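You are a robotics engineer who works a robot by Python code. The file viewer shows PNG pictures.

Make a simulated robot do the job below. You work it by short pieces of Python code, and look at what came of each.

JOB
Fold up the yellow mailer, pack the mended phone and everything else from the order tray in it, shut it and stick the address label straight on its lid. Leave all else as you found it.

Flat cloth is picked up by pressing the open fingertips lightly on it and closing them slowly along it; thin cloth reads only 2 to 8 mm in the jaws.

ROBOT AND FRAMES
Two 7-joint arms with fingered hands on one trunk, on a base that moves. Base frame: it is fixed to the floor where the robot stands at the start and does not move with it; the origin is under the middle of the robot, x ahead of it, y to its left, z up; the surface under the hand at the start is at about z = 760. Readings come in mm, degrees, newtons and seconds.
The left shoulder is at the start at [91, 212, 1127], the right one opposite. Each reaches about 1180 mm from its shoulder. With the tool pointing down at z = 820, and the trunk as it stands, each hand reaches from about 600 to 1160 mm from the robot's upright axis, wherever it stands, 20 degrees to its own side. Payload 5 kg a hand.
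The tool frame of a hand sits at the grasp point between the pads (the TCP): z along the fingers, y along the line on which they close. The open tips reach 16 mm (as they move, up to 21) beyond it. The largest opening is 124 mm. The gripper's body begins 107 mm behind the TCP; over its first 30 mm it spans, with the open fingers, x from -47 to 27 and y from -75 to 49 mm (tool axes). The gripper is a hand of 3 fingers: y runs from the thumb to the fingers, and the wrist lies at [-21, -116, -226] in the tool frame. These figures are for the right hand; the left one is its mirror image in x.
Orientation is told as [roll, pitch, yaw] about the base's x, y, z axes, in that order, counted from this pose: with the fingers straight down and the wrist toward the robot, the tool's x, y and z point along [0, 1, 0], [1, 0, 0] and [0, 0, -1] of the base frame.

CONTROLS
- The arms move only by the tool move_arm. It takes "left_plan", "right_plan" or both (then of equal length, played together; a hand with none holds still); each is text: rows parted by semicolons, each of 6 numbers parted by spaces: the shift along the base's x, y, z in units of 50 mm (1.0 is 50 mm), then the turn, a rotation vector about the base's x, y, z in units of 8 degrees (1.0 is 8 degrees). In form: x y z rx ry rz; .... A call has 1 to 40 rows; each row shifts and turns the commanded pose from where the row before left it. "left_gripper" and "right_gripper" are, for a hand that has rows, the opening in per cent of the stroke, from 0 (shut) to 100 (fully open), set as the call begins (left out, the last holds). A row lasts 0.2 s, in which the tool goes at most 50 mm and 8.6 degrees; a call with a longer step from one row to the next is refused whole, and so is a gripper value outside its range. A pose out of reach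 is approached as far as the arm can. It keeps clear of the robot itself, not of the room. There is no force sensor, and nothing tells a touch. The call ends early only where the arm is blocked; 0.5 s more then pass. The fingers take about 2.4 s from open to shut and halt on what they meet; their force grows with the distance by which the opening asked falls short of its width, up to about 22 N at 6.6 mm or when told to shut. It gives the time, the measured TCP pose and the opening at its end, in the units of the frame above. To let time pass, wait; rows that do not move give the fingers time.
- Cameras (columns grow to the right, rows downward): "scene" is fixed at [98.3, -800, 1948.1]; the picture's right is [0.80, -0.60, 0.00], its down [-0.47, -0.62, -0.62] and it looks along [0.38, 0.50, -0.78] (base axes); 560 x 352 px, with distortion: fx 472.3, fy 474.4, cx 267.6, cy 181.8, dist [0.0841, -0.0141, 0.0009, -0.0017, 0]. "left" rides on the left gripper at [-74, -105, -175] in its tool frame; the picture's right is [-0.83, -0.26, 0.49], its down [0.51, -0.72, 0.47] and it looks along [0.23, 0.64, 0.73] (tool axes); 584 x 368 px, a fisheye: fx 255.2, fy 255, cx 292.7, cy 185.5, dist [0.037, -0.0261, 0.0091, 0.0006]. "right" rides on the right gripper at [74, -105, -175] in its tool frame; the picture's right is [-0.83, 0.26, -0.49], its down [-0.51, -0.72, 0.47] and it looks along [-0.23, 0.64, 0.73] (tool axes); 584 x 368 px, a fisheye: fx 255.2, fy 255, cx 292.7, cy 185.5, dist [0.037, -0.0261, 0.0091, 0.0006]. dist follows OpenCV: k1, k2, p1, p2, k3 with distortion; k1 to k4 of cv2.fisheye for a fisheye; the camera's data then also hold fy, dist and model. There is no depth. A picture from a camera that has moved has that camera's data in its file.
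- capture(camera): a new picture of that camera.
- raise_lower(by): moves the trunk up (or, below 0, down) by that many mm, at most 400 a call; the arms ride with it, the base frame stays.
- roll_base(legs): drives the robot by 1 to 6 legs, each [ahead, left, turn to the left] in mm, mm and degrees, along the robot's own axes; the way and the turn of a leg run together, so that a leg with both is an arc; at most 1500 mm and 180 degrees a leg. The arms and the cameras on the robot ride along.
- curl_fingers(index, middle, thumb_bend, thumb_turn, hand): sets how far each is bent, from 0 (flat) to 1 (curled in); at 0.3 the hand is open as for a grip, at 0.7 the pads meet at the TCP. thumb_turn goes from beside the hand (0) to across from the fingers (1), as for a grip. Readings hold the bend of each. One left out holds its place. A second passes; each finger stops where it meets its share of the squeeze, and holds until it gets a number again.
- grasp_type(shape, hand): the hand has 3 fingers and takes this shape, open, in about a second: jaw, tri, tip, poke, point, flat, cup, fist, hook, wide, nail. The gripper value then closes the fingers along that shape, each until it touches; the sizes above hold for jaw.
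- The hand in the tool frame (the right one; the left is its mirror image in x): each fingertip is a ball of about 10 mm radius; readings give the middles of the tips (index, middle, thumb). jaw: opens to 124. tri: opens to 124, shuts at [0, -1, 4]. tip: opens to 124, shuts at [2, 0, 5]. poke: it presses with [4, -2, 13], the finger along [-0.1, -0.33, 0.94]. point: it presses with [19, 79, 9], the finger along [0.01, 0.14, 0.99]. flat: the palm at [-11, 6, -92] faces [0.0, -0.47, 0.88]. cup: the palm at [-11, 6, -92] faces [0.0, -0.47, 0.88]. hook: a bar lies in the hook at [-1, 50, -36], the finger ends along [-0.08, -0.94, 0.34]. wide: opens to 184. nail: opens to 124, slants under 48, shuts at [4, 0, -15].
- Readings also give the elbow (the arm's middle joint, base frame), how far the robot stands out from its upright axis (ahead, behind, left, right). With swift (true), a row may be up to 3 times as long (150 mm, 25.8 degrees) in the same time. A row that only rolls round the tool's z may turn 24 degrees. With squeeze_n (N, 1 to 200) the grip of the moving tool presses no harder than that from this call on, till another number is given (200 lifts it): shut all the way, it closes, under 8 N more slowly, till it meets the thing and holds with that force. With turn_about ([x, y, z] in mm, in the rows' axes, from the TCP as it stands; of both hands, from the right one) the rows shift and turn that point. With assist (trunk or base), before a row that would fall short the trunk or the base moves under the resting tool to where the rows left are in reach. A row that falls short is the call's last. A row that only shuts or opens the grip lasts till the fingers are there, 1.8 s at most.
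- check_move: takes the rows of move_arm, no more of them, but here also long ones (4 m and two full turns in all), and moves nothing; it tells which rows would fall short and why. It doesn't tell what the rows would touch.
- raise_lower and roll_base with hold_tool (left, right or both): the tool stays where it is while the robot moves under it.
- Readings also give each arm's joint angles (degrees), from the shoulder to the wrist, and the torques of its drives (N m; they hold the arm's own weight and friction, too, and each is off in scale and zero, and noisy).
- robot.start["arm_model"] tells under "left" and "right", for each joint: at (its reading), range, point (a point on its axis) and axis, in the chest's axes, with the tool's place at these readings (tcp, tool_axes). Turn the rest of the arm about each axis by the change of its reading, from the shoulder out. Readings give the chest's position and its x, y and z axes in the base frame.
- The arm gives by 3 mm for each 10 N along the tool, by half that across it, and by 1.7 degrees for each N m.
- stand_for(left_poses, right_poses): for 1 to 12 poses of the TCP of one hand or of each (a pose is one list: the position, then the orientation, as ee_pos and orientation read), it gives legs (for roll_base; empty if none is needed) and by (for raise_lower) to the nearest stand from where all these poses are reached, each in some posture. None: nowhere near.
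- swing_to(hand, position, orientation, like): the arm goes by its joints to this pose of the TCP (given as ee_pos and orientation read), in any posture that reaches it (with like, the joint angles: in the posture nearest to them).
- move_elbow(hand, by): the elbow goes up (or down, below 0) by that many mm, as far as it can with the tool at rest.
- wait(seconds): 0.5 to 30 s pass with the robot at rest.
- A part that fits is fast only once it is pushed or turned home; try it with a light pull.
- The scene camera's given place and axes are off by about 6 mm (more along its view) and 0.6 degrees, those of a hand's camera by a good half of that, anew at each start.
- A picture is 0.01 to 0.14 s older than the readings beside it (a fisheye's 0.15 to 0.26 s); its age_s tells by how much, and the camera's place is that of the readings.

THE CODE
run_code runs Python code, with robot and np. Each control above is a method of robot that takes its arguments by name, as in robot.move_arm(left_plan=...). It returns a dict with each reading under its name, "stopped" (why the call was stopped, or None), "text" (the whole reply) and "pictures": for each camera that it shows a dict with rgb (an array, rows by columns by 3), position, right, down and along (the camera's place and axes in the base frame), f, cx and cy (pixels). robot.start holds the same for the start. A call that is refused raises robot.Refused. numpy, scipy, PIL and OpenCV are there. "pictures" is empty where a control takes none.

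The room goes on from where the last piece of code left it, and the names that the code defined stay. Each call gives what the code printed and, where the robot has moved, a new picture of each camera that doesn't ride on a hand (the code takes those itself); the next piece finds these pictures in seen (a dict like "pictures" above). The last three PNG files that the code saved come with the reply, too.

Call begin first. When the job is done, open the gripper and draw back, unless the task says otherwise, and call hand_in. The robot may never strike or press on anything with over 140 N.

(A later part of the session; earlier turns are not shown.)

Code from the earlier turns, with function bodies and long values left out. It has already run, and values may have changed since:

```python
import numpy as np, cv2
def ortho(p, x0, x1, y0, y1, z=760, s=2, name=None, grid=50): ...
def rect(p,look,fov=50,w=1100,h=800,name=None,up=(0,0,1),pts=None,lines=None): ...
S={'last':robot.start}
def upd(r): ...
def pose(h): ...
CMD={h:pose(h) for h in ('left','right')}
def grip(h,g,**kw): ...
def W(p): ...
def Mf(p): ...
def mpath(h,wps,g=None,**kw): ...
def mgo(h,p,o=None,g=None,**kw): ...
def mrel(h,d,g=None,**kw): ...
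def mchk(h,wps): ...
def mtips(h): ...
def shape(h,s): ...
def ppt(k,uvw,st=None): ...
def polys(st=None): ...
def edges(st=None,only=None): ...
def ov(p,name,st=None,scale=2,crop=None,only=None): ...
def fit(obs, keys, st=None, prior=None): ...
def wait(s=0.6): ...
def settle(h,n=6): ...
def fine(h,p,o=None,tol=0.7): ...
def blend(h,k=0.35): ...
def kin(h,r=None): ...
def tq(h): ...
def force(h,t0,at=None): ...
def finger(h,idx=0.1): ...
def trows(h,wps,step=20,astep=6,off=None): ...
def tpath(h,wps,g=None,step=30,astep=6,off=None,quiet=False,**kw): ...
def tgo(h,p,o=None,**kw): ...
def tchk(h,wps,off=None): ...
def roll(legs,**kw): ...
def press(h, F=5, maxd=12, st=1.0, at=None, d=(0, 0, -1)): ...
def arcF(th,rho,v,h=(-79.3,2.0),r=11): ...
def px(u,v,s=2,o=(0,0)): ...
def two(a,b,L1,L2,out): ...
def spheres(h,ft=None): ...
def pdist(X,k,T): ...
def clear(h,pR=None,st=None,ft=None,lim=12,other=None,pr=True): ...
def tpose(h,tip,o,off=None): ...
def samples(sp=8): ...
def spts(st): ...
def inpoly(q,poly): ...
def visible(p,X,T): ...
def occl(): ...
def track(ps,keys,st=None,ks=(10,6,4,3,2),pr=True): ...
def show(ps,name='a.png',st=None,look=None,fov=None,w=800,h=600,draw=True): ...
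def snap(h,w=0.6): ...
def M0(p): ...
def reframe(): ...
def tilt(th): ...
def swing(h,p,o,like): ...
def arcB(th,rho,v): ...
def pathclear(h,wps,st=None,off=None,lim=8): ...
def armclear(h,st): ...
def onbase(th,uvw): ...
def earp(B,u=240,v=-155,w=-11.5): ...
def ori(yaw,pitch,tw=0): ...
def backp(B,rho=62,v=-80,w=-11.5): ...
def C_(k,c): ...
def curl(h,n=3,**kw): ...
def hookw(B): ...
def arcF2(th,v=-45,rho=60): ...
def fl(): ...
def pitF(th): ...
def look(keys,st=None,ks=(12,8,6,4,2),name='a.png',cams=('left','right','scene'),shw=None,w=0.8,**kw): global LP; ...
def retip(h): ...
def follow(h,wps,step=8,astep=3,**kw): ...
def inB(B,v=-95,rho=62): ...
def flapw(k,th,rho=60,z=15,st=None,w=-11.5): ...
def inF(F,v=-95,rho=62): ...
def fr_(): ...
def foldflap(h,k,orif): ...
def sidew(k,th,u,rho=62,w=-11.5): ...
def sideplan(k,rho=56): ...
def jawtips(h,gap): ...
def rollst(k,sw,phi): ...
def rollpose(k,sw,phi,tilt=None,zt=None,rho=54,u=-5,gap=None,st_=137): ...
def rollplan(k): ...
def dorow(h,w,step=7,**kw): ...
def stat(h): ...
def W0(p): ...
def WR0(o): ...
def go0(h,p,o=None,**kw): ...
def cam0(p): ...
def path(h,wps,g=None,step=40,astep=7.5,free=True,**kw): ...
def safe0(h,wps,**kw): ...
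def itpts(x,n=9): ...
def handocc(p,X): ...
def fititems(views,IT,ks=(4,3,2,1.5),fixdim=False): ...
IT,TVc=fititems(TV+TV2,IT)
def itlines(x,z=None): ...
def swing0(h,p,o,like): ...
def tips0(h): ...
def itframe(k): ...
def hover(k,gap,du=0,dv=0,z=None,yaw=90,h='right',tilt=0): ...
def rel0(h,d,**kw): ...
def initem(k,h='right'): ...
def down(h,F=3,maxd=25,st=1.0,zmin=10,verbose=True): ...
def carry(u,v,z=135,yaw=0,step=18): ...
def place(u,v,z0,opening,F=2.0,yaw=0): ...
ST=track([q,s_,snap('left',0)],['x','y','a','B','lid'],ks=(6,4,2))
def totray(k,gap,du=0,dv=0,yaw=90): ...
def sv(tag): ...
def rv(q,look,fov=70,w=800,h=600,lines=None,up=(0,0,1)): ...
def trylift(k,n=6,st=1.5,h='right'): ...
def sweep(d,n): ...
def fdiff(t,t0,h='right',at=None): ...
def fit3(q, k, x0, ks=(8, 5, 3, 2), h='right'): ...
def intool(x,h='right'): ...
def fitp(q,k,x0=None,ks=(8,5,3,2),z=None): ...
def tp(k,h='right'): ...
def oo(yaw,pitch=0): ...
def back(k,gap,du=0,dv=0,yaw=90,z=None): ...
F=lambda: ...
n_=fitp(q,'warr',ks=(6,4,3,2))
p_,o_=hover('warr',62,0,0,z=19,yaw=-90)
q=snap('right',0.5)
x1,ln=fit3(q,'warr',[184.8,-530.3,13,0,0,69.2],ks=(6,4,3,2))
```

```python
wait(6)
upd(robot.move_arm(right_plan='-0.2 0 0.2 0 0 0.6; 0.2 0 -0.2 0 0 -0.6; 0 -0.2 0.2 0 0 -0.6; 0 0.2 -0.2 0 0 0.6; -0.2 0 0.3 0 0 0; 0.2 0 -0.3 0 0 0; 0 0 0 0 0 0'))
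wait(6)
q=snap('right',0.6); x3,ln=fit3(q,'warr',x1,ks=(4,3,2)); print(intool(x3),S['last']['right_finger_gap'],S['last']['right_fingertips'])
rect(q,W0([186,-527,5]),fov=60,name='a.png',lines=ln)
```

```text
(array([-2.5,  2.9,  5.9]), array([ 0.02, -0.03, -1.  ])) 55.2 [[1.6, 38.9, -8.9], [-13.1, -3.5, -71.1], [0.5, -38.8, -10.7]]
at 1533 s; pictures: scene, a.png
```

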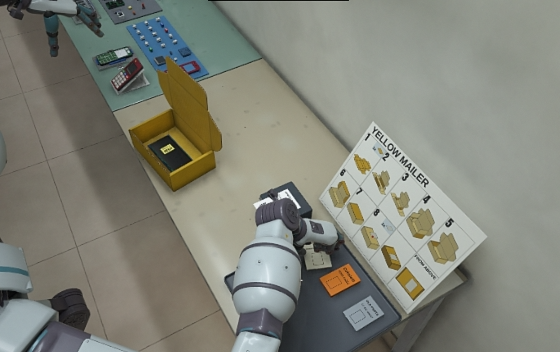

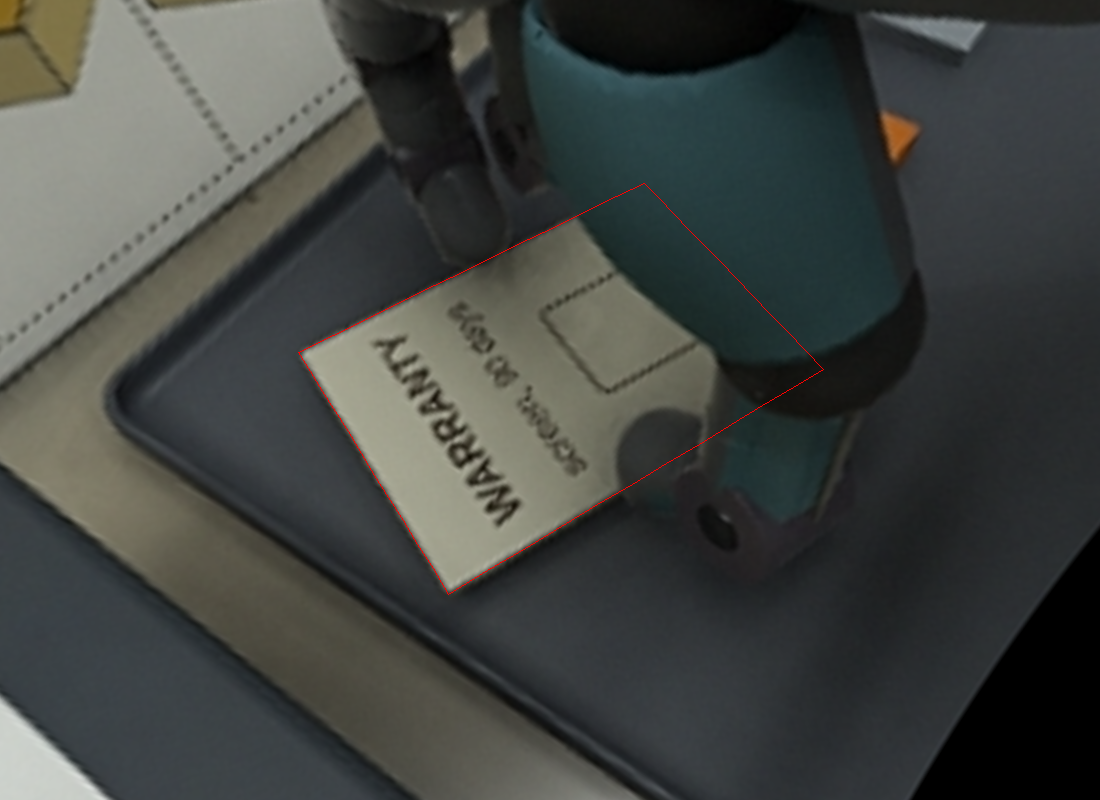

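```python
c=M0(CMD['right'][0]); go0('right',[c[0]-25,c[1]-5,60],step=10,quiet=True); go0('right',[c[0]-90,c[1]-5,115],step=14,quiet=True)
wps=[(Mf(W0([0,-380,125])),[0,0,15]),([-30,-190,125],[0,0,55]),([-12,-40,125],[0,0,82]),([-6,0,120],[0,0,82])]
if mchk('right',wps).startswith('every'):
    mpath('right',wps,step=15,astep=4)
q=snap('right',0.6); track([q],['x','y','a'],dict(ST),ks=(6,4,3,2)); rect(q,W([0,0,60]),fov=90,name='a.png'); print(S['last']['right_finger_gap'],S['last']['right_fingertips'])
```

```text
every row is in reach
right fingertips at the last pose, as now bent (base frame): [[478.0, 246.0, 888.0], [488.0, 203.0, 950.0], [470.0, 168.0, 889.0]]
t=1545.8 stop=None | r [473.8, 208.5, 879.9] [-0.3, 0.0, 83.6] gap 55.1
{'x': -0.0, 'y': 1.3, 'a': -0.1} med 0.18
55.1 [[1.6, 38.9, -8.9], [-13.1, -3.5, -71.1], [0.5, -38.8, -10.7]]
at 1546 s; pictures: scene, a.png
```

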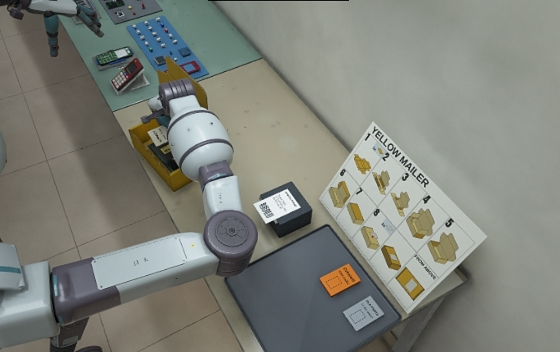

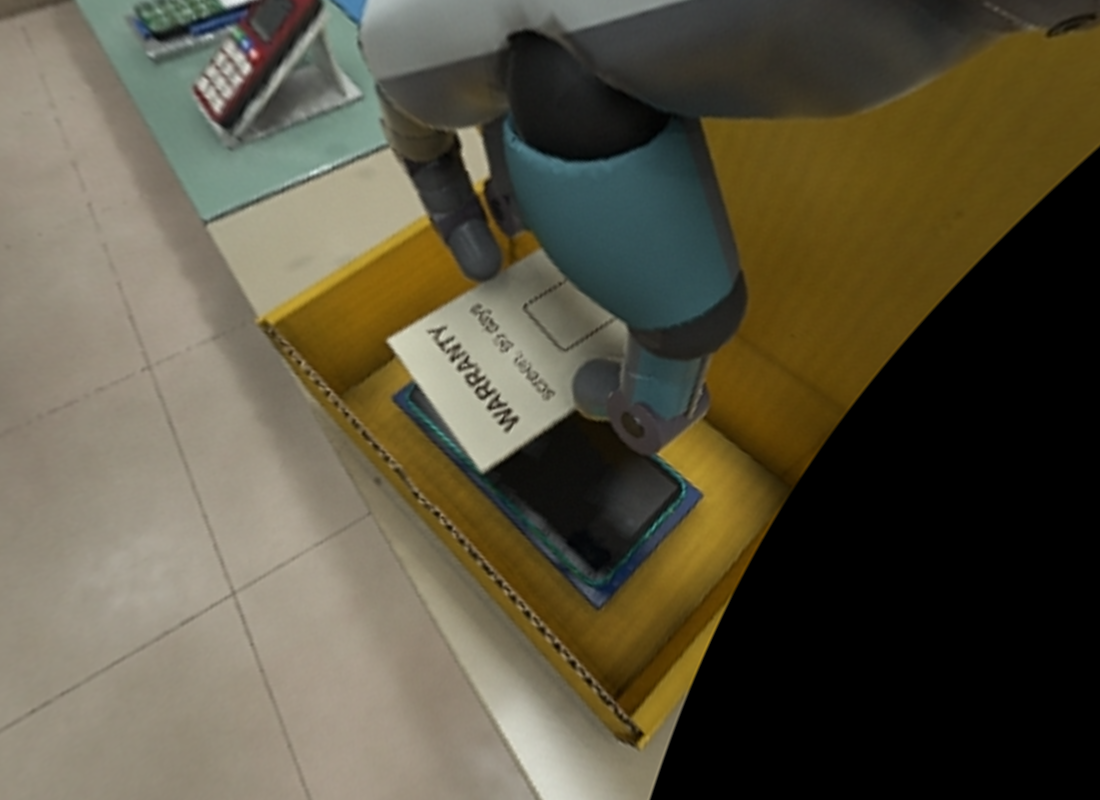

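```python
mgo('right',[-5,0,42],[0,0,84],step=9,quiet=True); print(S['last']['right_finger_gap'],mtips('right'))
down('right',1.5,maxd=14,st=1.0,zmin=29); print(mtips('right'))
rel0('right',[0,0,2],free=False,quiet=True)
rel0('right',[0,0,4],g=64/1.24,squeeze_n=22,step=1.5,free=False,quiet=True); wait(0.5); print(S['last']['right_finger_gap'],mtips('right'))
mrel('right',[0,0,16],step=4,free=False,quiet=True); blend('right',0.7)
q=snap('right',0.5); rect(q,W([0,0,30]),fov=70,name='b.png')
mgo('right',[-14,0,130],step=15,quiet=True)
q=snap('right',0.6); track([q],['x','y','a'],dict(ST),ks=(6,4,3,2)); rect(q,W([0,0,20]),fov=70,name='a.png')
```

```text
55.1 [[ -3.2  39.7  50.7]
 [  6.8  -4.  112.9]
 [-10.4 -37.7  52.5]]
down [(36.9, -0.2), (35.9, -0.0), (34.9, 0.1), (33.9, -0.1), (32.9, 0.4), (31.9, -0.0), (30.9, 1.7)] tips z [ 40.3 102.6  42.3]
[[ -2.   38.7  40.3]
 [  8.1  -4.9 102.6]
 [ -9.  -38.7  42.3]]
63.5 [[  0.2  42.3  40.3]
 [  8.   -5.6  96.8]
 [ -8.8 -41.7  41. ]]
{'x': 0.8, 'y': -0.2, 'a': -0.2} med 0.19
at 1560 s; pictures: scene, b.png, a.png
```

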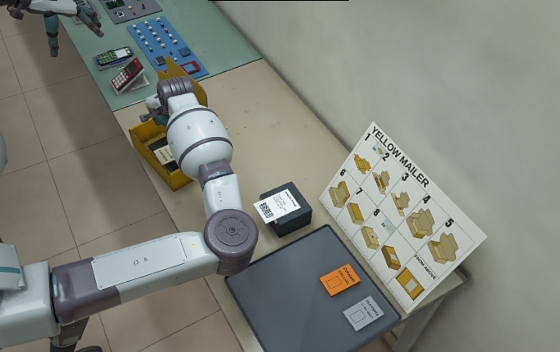

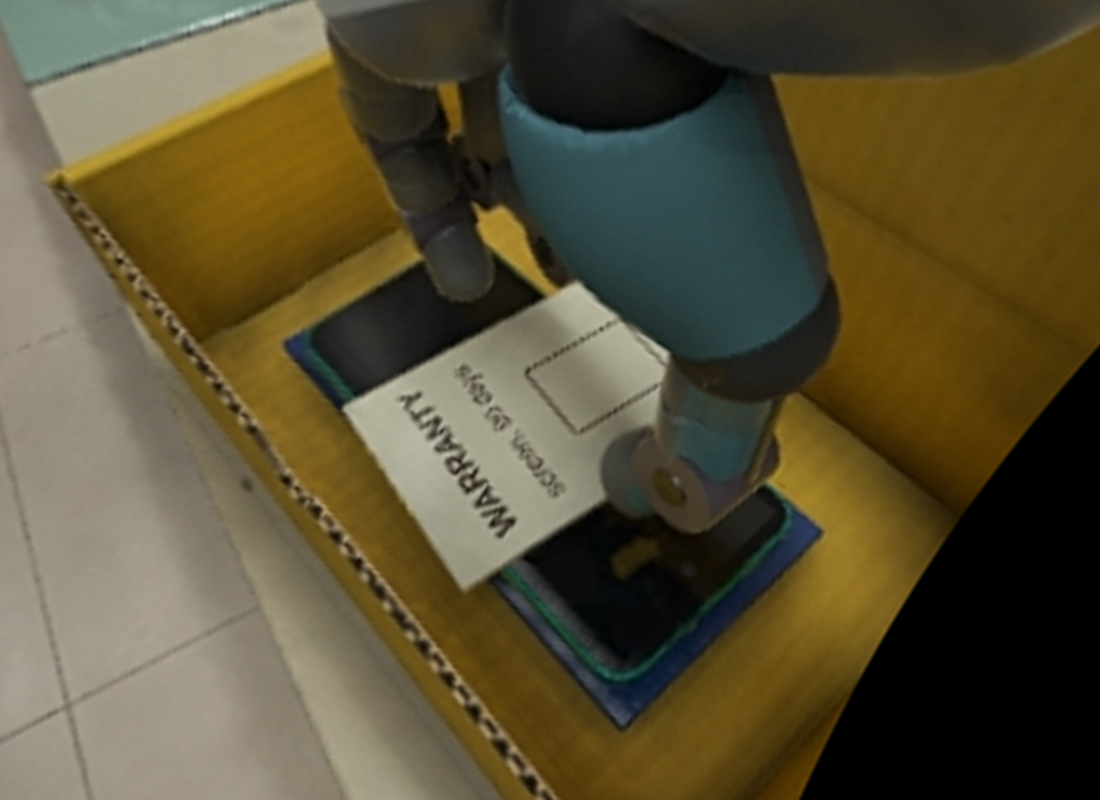

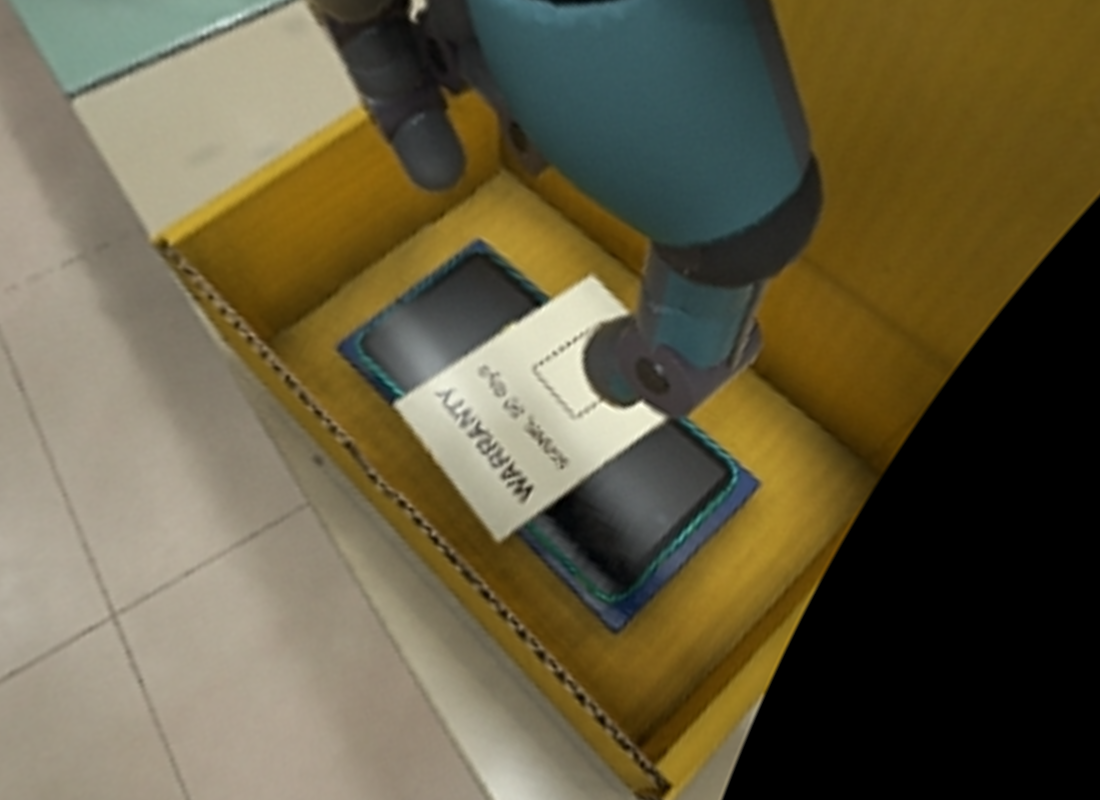

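```python
mpath('right',[([-25,-60,140],[0,0,80]),([-40,-200,150],[0,0,65])],step=25,quiet=True)
IT['old'][5]=9.2
p_,o_=hover('old',54,0,0,z=36,yaw=90)
print(safe0('right',[([20,-500,140],[0,0,85]),([p_[0]-20,p_[1],90],o_),(p_,o_)],g=55/1.24,step=25,astep=6,quiet=True))
q=snap('right',0.6); n_=fitp(q,'old',ks=(6,4,3,2)); print(IT['old'],n_); IT['old']=n_
rect(q,W0([205,-734,5]),fov=70,name='a.png',lines=itlines(n_)); print(tp('old'))
ortho(cam0(q),120,300,-820,-640,z=9,s=5,name='b.png',grid=20)
```

```text
every row is in reach
right fingertips at the last pose, as now bent (base frame): [[599.0, -521.0, 798.0], [607.0, -568.0, 853.0], [590.0, -605.0, 799.0]]
True
[206.1, -734.1, 2.6, 91.4, 58.8, 9.2] [205.5, -731.9, 2.6, 91.4, 58.8, 9.2]
(54.7, [-3.6, 33.8, 43.4], [-3.1, -42.1, 45.5])
at 1569 s; pictures: scene, a.png, b.png
```

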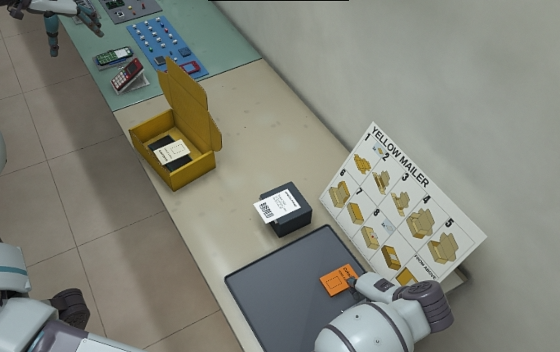

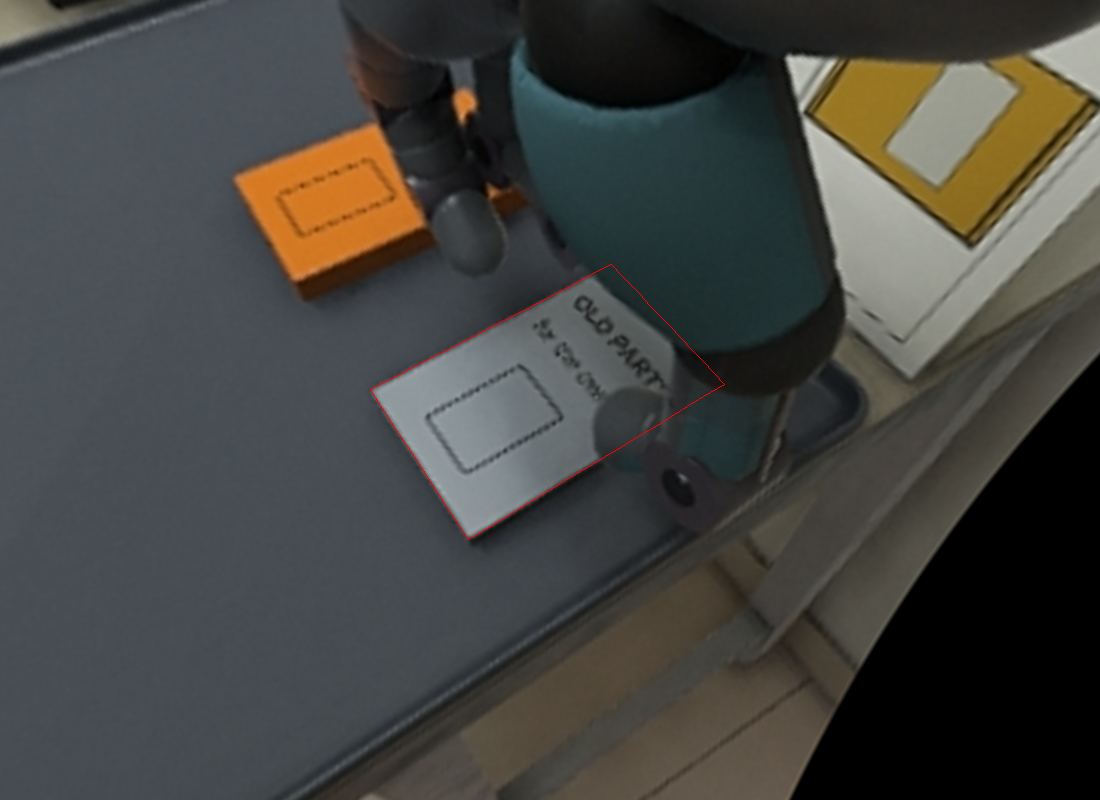

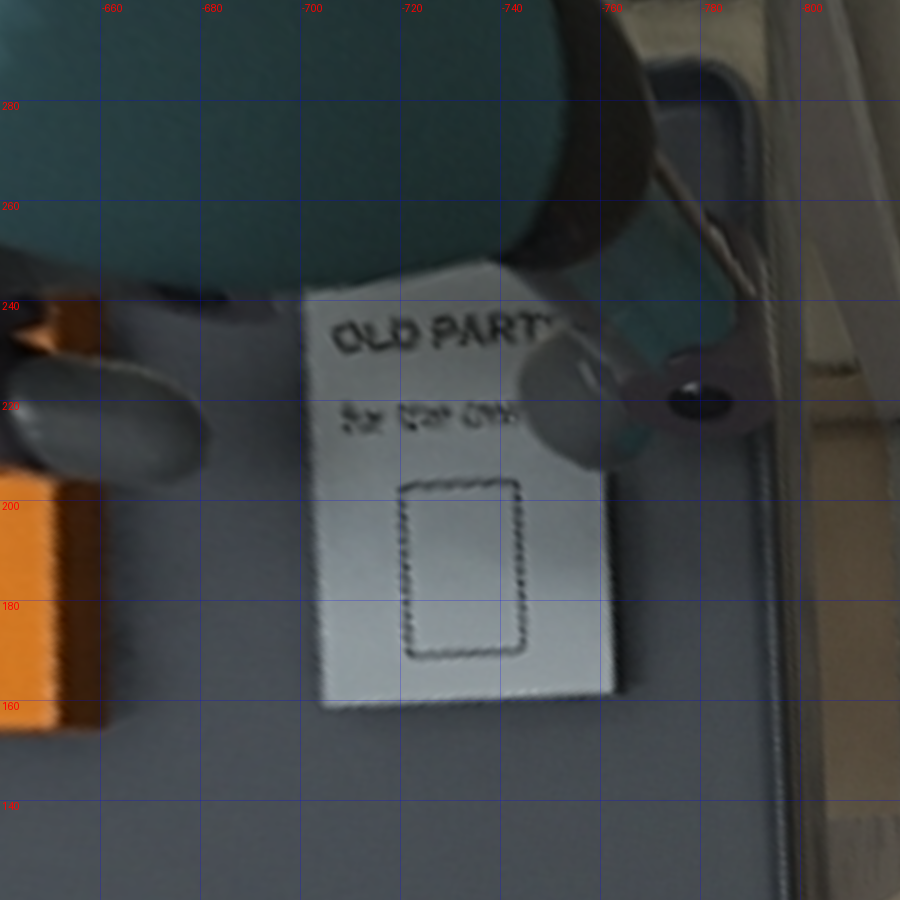

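```python
p_,o_=hover('old',54,0,1.0,z=19,yaw=90); go0('right',p_,o_,step=8,quiet=True); print(tp('old'))
down('right',4.5,maxd=16,st=1.0,zmin=1); print(tp('old'),S['last']['right_fingertips'])
rel0('right',[0,0,-2],g=0,squeeze_n=7,step=0.6,free=False,quiet=True); wait(1.0); print(tp('old'),F(),S['last']['right_fingertips'],M0(CMD['right'][0]))
for i in range(7):
    rel0('right',[0,0,2],free=False,quiet=True); print(tp('old'),F())
    if S['last']['right_finger_gap']<35: break
q=snap('right',0.5); x1,ln=fit3(q,'old',[205.5,-732,18,0,0,2.6],ks=(6,4,3,2)); print(x1,intool(x1))
rect(q,W0([205,-732,5]),fov=60,name='a.png',lines=itlines(IT['old']))
```

```text
(54.7, [-1.6, 38.0, 27.6], [-1.1, -37.9, 29.7])
down [(8.8, -0.0), (7.8, 0.3), (6.8, 0.1), (5.8, 0.4), (4.8, 3.1), (3.8, 3.6), (2.8, 5.9)] tips z [15.9 63.5 17.4]
(54.5, [-1.9, 37.6, 15.9], [-2.5, -36.9, 17.4]) [[2.2, 36.6, -9.2], [-13.2, -3.9, -56.9], [2.9, -37.9, -10.9]]
(51.8, [-3.4, 34.3, 17.7], [-2.7, -34.2, 19.8]) [-1.3  0.2  8.1] [[2.9, 33.3, -10.7], [-12.9, -4.0, -66.4], [2.1, -35.2, -13.0]] [ 205.66478054 -730.76376881    0.79      ]
(51.9, [-3.3, 33.9, 17.8], [-2.7, -34.6, 19.9]) [-1.1  1.1  6.9]
(51.9, [-2.9, 33.9, 18.2], [-2.2, -34.6, 20.3]) [-1.3  1.   4.5]
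(52.3, [-3.1, 34.8, 18.1], [-2.1, -33.7, 19.7]) [0.2 0.2 1.3]
(51.6, [-2.6, 33.1, 20.5], [-1.1, -36.1, 23.3]) [ 0.6 -0.2 -0.2]
(51.6, [-3.0, 34.9, 21.5], [-1.4, -34.3, 24.1]) [ 0.8 -0.1 -0.3]
(51.6, [-2.6, 35.1, 24.5], [-1.0, -34.1, 27.1]) [ 1.  -0.  -0.2]
(51.6, [-2.3, 35.1, 24.8], [-0.7, -34.1, 27.4]) [ 0.7  0.1 -0.3]
[ 206.9 -730.9   17.6   -2.5   -2.4    3.5] (array([-0.7,  0.4, -4. ]), array([ 0.05,  0.04, -1.  ]))
at 1584 s; pictures: scene, a.png
```

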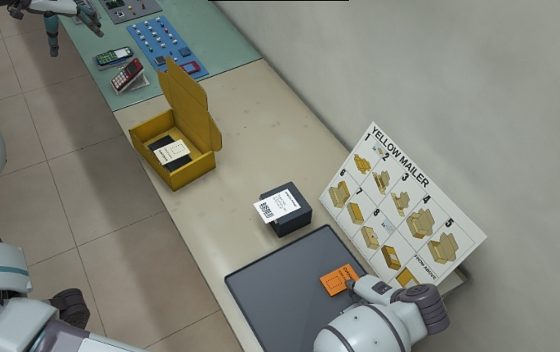

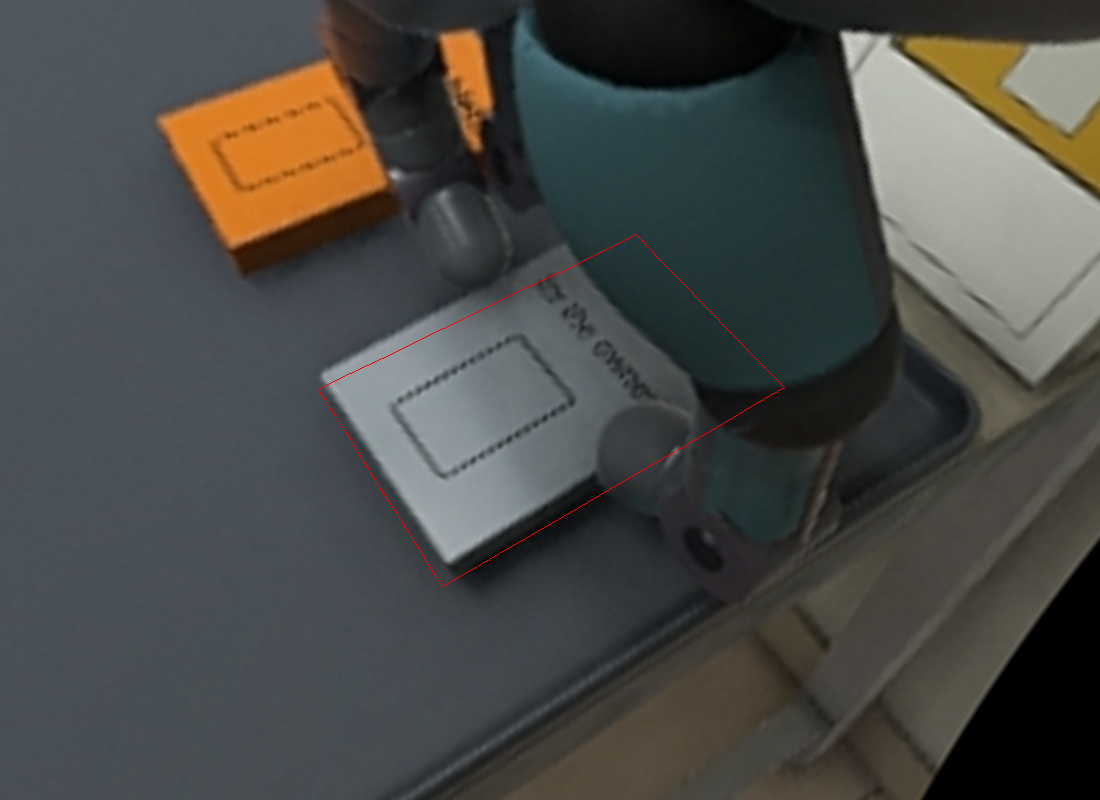

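```python
t1=intool(x1)
path('right',[(W0([120,-700,22]),WR0(oo(2.6)))],step=10,free=True,quiet=True)
wait(5)
upd(robot.move_arm(right_plan='-0.2 0 0.2 0 0 0.6; 0.2 0 -0.2 0 0 -0.6; 0 -0.2 0.2 0 0 -0.6; 0 0.2 -0.2 0 0 0.6; -0.2 0 0.3 0 0 0; 0.2 0 -0.3 0 0 0; 0 0 0 0 0 0'))
wait(5)
c=M0(pose('right')[0]); q=snap('right',0.6); x3,ln=fit3(q,'old',[c[0]+1,c[1],c[2]+4,-2.5,-2.4,3.5],ks=(5,4,3,2)); t3=intool(x3); print(t1,t3,S['last']['right_finger_gap'],S['last']['right_fingertips'])
rect(q,W0([120,-700,15]),fov=60,name='b.png',lines=ln)
if S['last']['right_finger_gap']>50 and np.linalg.norm(t1[1]-t3[1])<0.08:
    go0('right',[60,-600,100],step=14,quiet=True)
    wps=[(Mf(W0([-10,-380,125])),[0,0,80]),([-25,-190,125],[0,0,80]),([-12,-40,125],[0,0,84]),([-5,0,120],[0,0,84])]
    if mchk('right',wps).startswith('every'): mpath('right',wps,step=15,astep=4)
    q=snap('right',0.6); track([q],['x','y','a'],dict(ST),ks=(6,4,3,2)); rect(q,W([0,0,60]),fov=80,name='a.png'); print(S['last']['right_finger_gap'],S['last']['right_fingertips'])
```

```text
(array([-0.7,  0.4, -4. ]), array([ 0.05,  0.04, -1.  ])) (array([ 0.6,  0.3, -3.9]), array([ 0.09,  0.04, -1.  ])) 51.3 [[3.1, 34.4, -11.1], [-11.9, -3.2, -70.6], [3.2, -35.6, -12.9]]
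every row is in reach
right fingertips at the last pose, as now bent (base frame): [[476.0, 242.0, 891.0], [488.0, 203.0, 951.0], [471.0, 172.0, 894.0]]
t=1611.4 stop=None | r [473.3, 208.0, 879.5] [-0.2, 0.2, 85.7] gap 51.3
{'x': -2.2, 'y': 1.6, 'a': -0.1} med 0.24
51.3 [[3.2, 33.8, -12.6], [-11.9, -3.2, -70.6], [2.9, -34.1, -13.7]]
at 1612 s; pictures: scene, b.png, a.png
```

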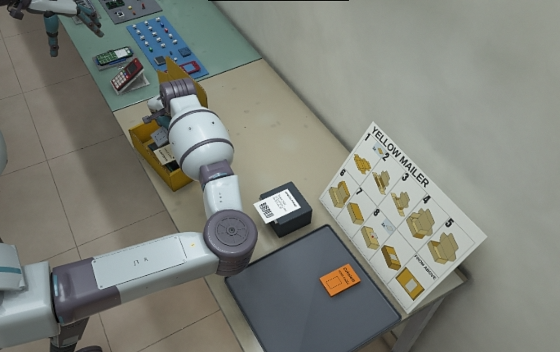

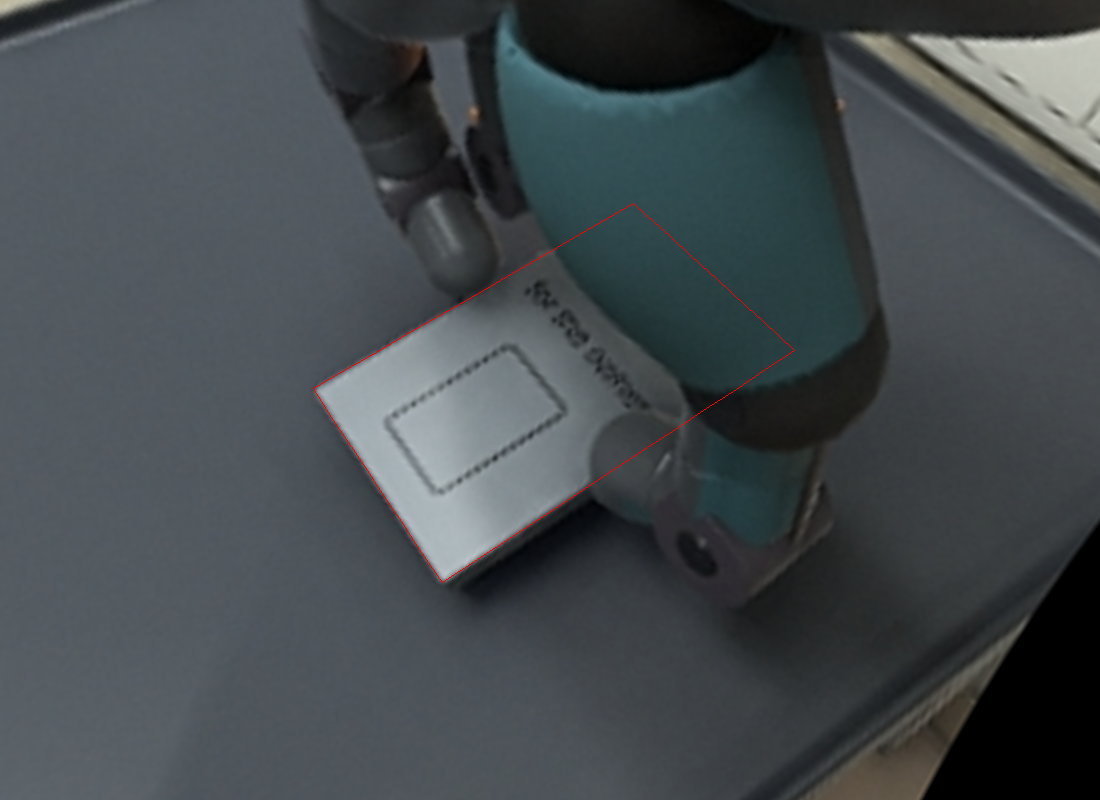

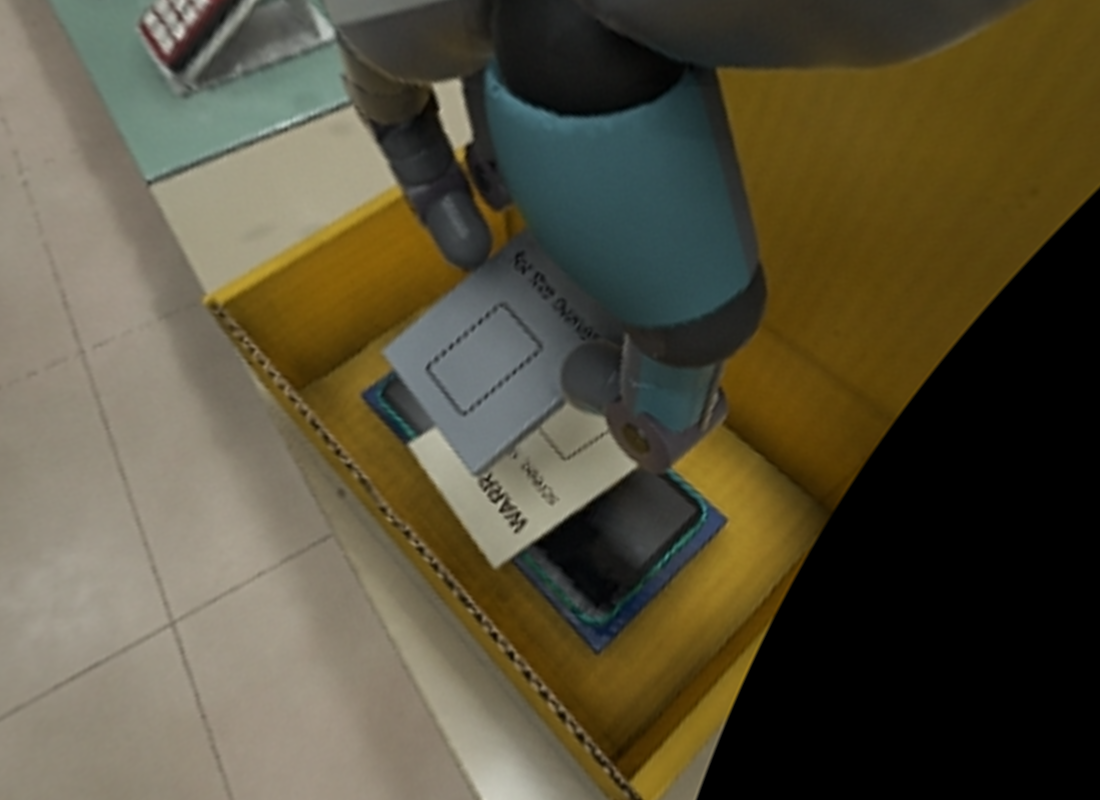

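```python
mgo('right',[-6,1,42],[0,0,84],step=12,quiet=True); print(S['last']['right_finger_gap'],mtips('right'))
down('right',1.5,maxd=14,st=1.2,zmin=28); print(mtips('right'))
rel0('right',[0,0,2],free=False,quiet=True)
rel0('right',[0,0,7],g=62/1.24,squeeze_n=22,step=2.5,free=False,quiet=True); wait(0.5); print(S['last']['right_finger_gap'],mtips('right'))
mrel('right',[0,0,16],step=4,free=False,quiet=True); blend('right',0.7)
mgo('right',[-14,0,130],step=15,quiet=True)
q=snap('right',0.6); track([q],['x','y','a'],dict(ST),ks=(6,4,3,2)); rect(q,W([0,0,20]),fov=70,name='a.png')
```

```text
51.3 [[ -6.   35.3  54.9]
 [  5.3  -3.4 112.7]
 [-12.7 -32.3  55.6]]
down [(38.4, -0.5), (37.2, -0.6), (36.0, -0.4), (34.8, -0.3), (33.6, 0.2), (32.4, 1.0), (31.2, 1.8)] tips z [48.9 91.  50.5]
[[-11.7   9.4  48.9]
 [  5.7  -5.4  91. ]
 [-10.9 -16.2  50.5]]
61.7 [[ -1.9  42.1  43.9]
 [  6.8  -4.   96.2]
 [-10.7 -41.   45.6]]
{'x': -0.6, 'y': 0.5, 'a': -0.2} med 0.21
at 1625 s; pictures: scene, a.png
```

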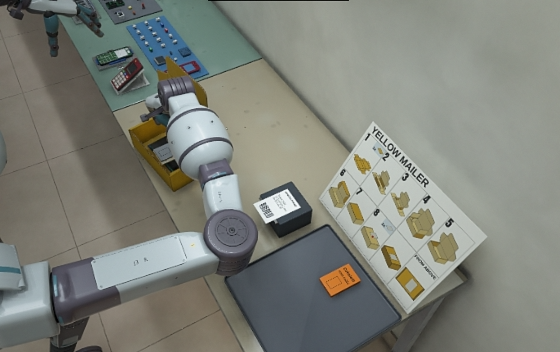

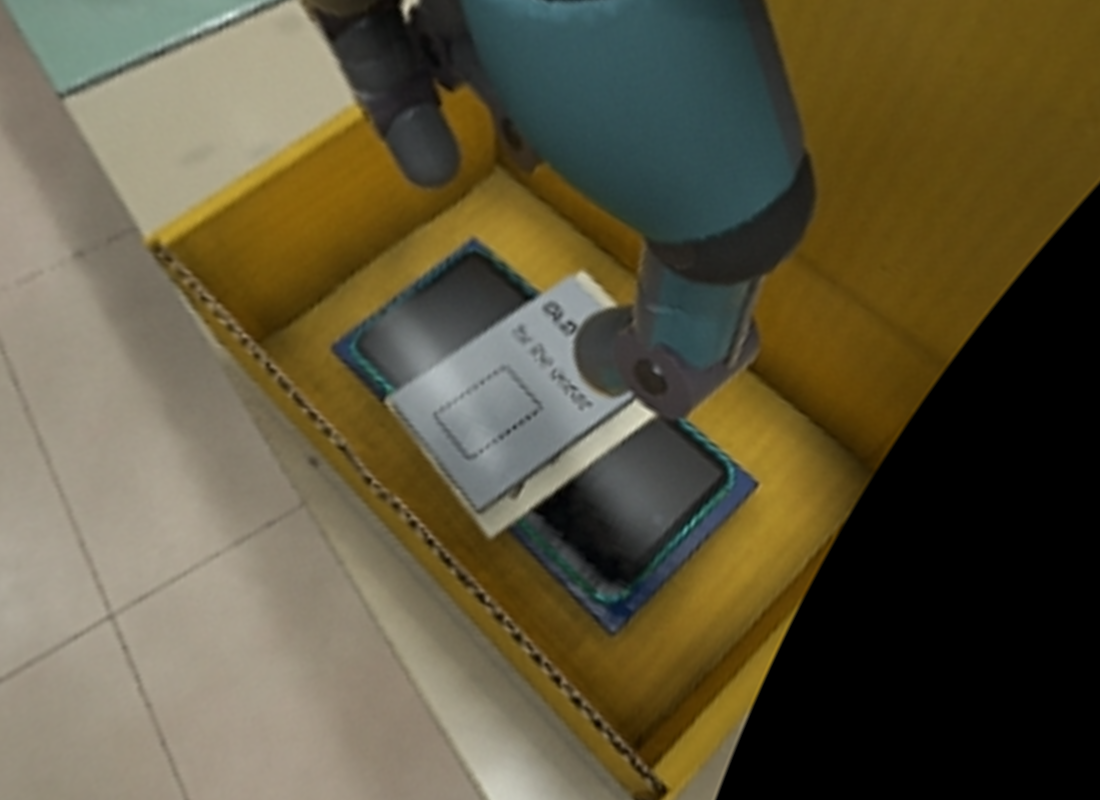

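```python
mpath('right',[([-25,-60,140],[0,0,80]),([-40,-200,150],[0,0,65])],step=25,quiet=True)
shape('right','jaw'); settle('right')
IT['cable']=[204,-627,0.5,97,58.9,15]
p_,o_=hover('cable',68,0,0,z=45,yaw=90)
print(safe0('right',[([20,-500,140],[0,0,85]),([p_[0]-20,p_[1],100],o_),(p_,o_)],g=68/1.24,step=25,astep=6,quiet=True))
q=snap('right',0.6); n_=fitp(q,'cable',ks=(6,4,3,2)); print(IT['cable'],n_); IT['cable']=n_
rect(q,W0([205,-627,5]),fov=70,name='b.png',lines=itlines(n_))
p_,o_=hover('cable',68,-2,0.5,z=26,yaw=90); go0('right',p_,o_,step=8,quiet=True)
down('right',2,maxd=12,st=1.0,zmin=12); print(initem('cable'))
grip('right',0,quiet=True,squeeze_n=8); wait(1.2); print(S['last']['right_finger_gap'],initem('cable'))
rel0('right',[0,0,12],step=3,free=False,quiet=True); print(S['last']['right_finger_gap'],S['last']['right_fingertips'])
q=snap('right',0.5); x1,ln=fit3(q,'cable',[n_[0],n_[1],26,0,0,n_[2]],ks=(6,4,3,2)); print(x1,intool(x1))
wait(6); q=snap('right',0.5); x2,ln=fit3(q,'cable',x1,ks=(4,3,2)); print(x2,intool(x2),S['last']['right_finger_gap'])
rect(q,W0([205,-627,15]),fov=70,name='a.png',lines=ln)
```

```text
jaw [0.32, 0.36, 0.34, 0.98] [[7.2, 68.8, 5.1], [-16.2, 61.6, 5.4], [-0.1, -71.0, 1.7]] 112.3
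right [0.3, 0.3, 0.34, 0.97] [[7.8, 71.1, 4.2], [-15.3, 72.0, 5.6], [0.2, -71.8, 2.8]] 117.8
every row is in reach
right fingertips at the last pose, as now bent (base frame): [[613.0, -385.0, 801.0], [637.0, -388.0, 800.0], [599.0, -528.0, 803.0]]
True
[204, -627, 0.5, 97, 58.9, 15] [203.5, -627.7, 0.2, 97, 58.9, 15]
down [(23.3, -0.1), (22.3, -0.5), (21.3, 0.2), (20.3, 0.2), (19.3, 2.0), (18.3, 4.2)] tips z [15.8 16.  17.1]
[[-12.9, 43.7, 15.8], [12.2, 44.6, 16.0], [-4.6, -44.7, 17.1]]
52.6 [[-13.3, 34.5, 15.4], [12.1, 36.4, 16.5], [-3.9, -38.0, 16.9]]
52.6 [[9.2, 33.8, 5.3], [-15.5, 33.8, 4.7], [-0.1, -38.7, 4.0]]
[ 2.018e+02 -6.277e+02  2.560e+01 -7.000e-01  1.200e+00 -1.000e-01] (array([-1.1, -0.1,  6.3]), array([-0.02,  0.01, -1.  ]))
[ 2.021e+02 -6.277e+02  2.550e+01 -9.000e-01  1.300e+00  2.000e-01] (array([-1.4, -0.2,  6.4]), array([-0.02,  0.01, -1.  ])) 52.5
at 1650 s; pictures: scene, b.png, a.png
```

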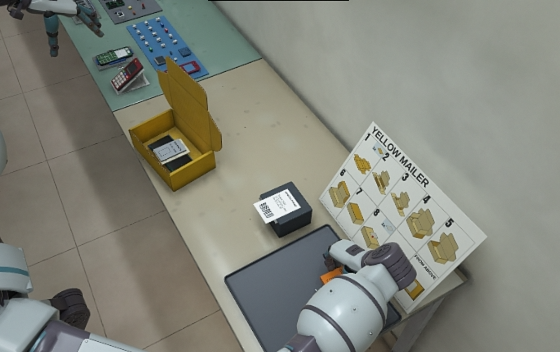

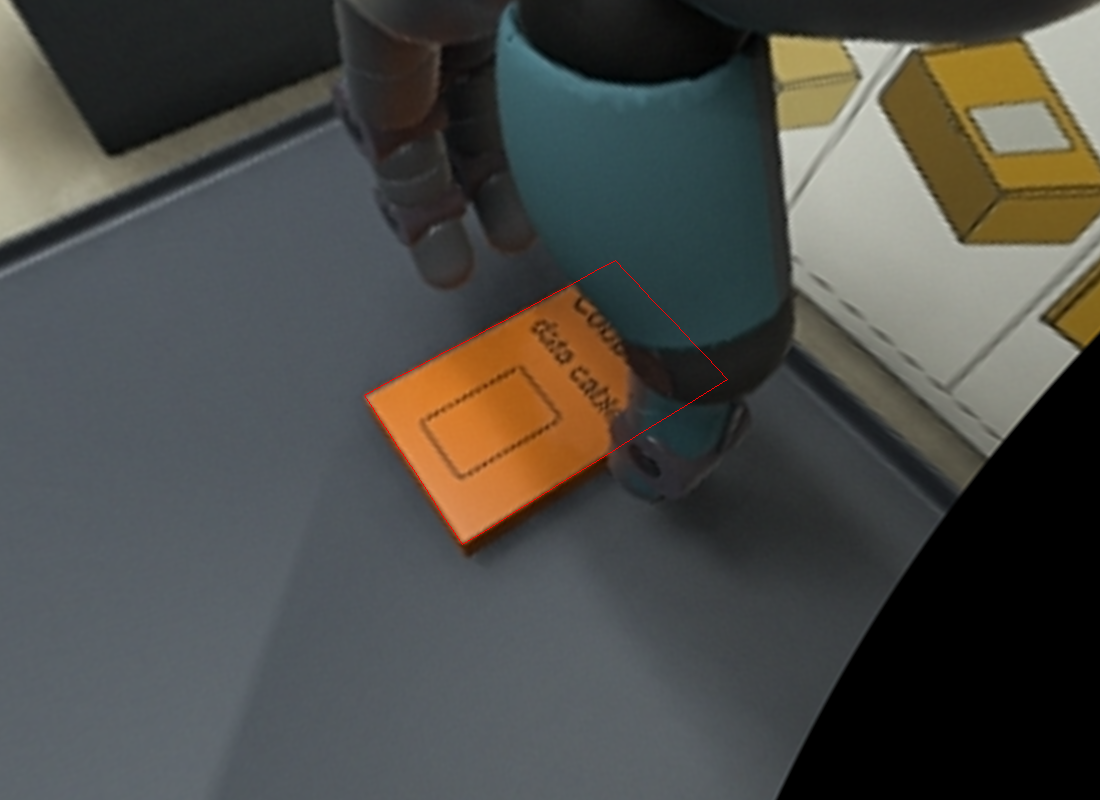

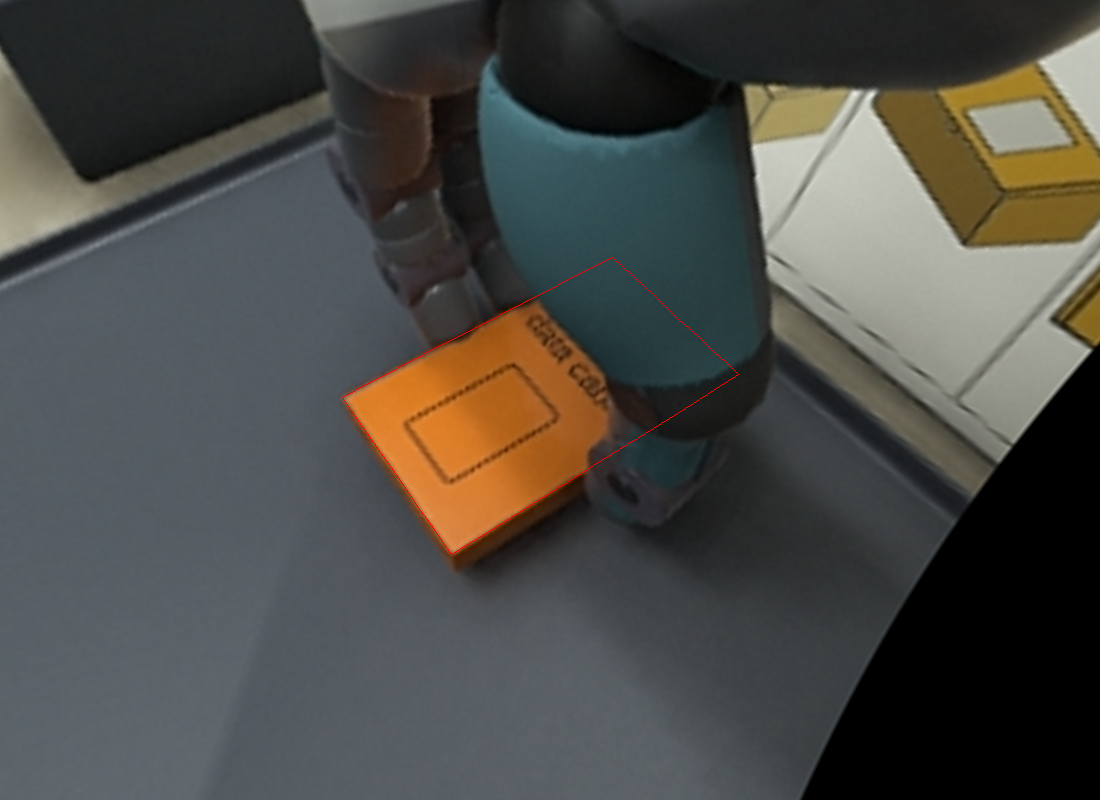

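```python
go0('right',[170,-625,70],step=12,quiet=True); go0('right',[60,-560,125],step=15,quiet=True)
wps=[(Mf(W0([-10,-380,135])),[0,0,80]),([-25,-190,135],[0,0,80]),([-12,-40,135],[0,0,84]),([-7,1,130],[0,0,84])]
if mchk('right',wps).startswith('every'): mpath('right',wps,step=16,astep=4)
print(S['last']['right_finger_gap'])
mgo('right',[-7,1,63],[0,0,84],step=9,quiet=True); print(S['last']['right_finger_gap'],mtips('right'))
down('right',1.5,maxd=14,st=1.0,zmin=49); print(mtips('right'))
rel0('right',[0,0,1],free=False,quiet=True); grip('right',72/1.24,quiet=True,squeeze_n=22); wait(0.6); print(S['last']['right_finger_gap'])
mrel('right',[0,0,22],step=5,free=False,quiet=True); blend('right',0.7)
mgo('right',[-20,-10,150],step=15,quiet=True)
q=snap('right',0.6); track([q],['x','y','a'],dict(ST),ks=(6,4,3,2)); rect(q,W([0,0,20]),fov=70,name='a.png')
```

```text
every row is in reach
right fingertips at the last pose, as now bent (base frame): [[468.0, 243.0, 884.0], [492.0, 241.0, 884.0], [472.0, 169.0, 885.0]]
t=1661.7 stop=None | r [471.9, 207.6, 889.5] [0.1, 0.0, 85.5] gap 52.5
52.5
52.5 [[-11.4  35.5  59.1]
 [ 13.1  32.8  59.7]
 [-10.5 -37.3  60.2]]
down [(58.4, -0.2), (57.4, -0.1), (56.4, 0.4), (55.4, 0.1), (54.4, 0.1), (53.4, 1.5), (52.4, 4.3)] tips z [48.1 49.4 48.8]
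[[-11.6  35.5  48.1]
 [ 13.4  32.4  49.4]
 [-10.9 -38.1  48.8]]
69.4
{'x': -1.0, 'y': 0.9, 'a': -0.2} med 0.25
at 1675 s; pictures: scene, a.png
```

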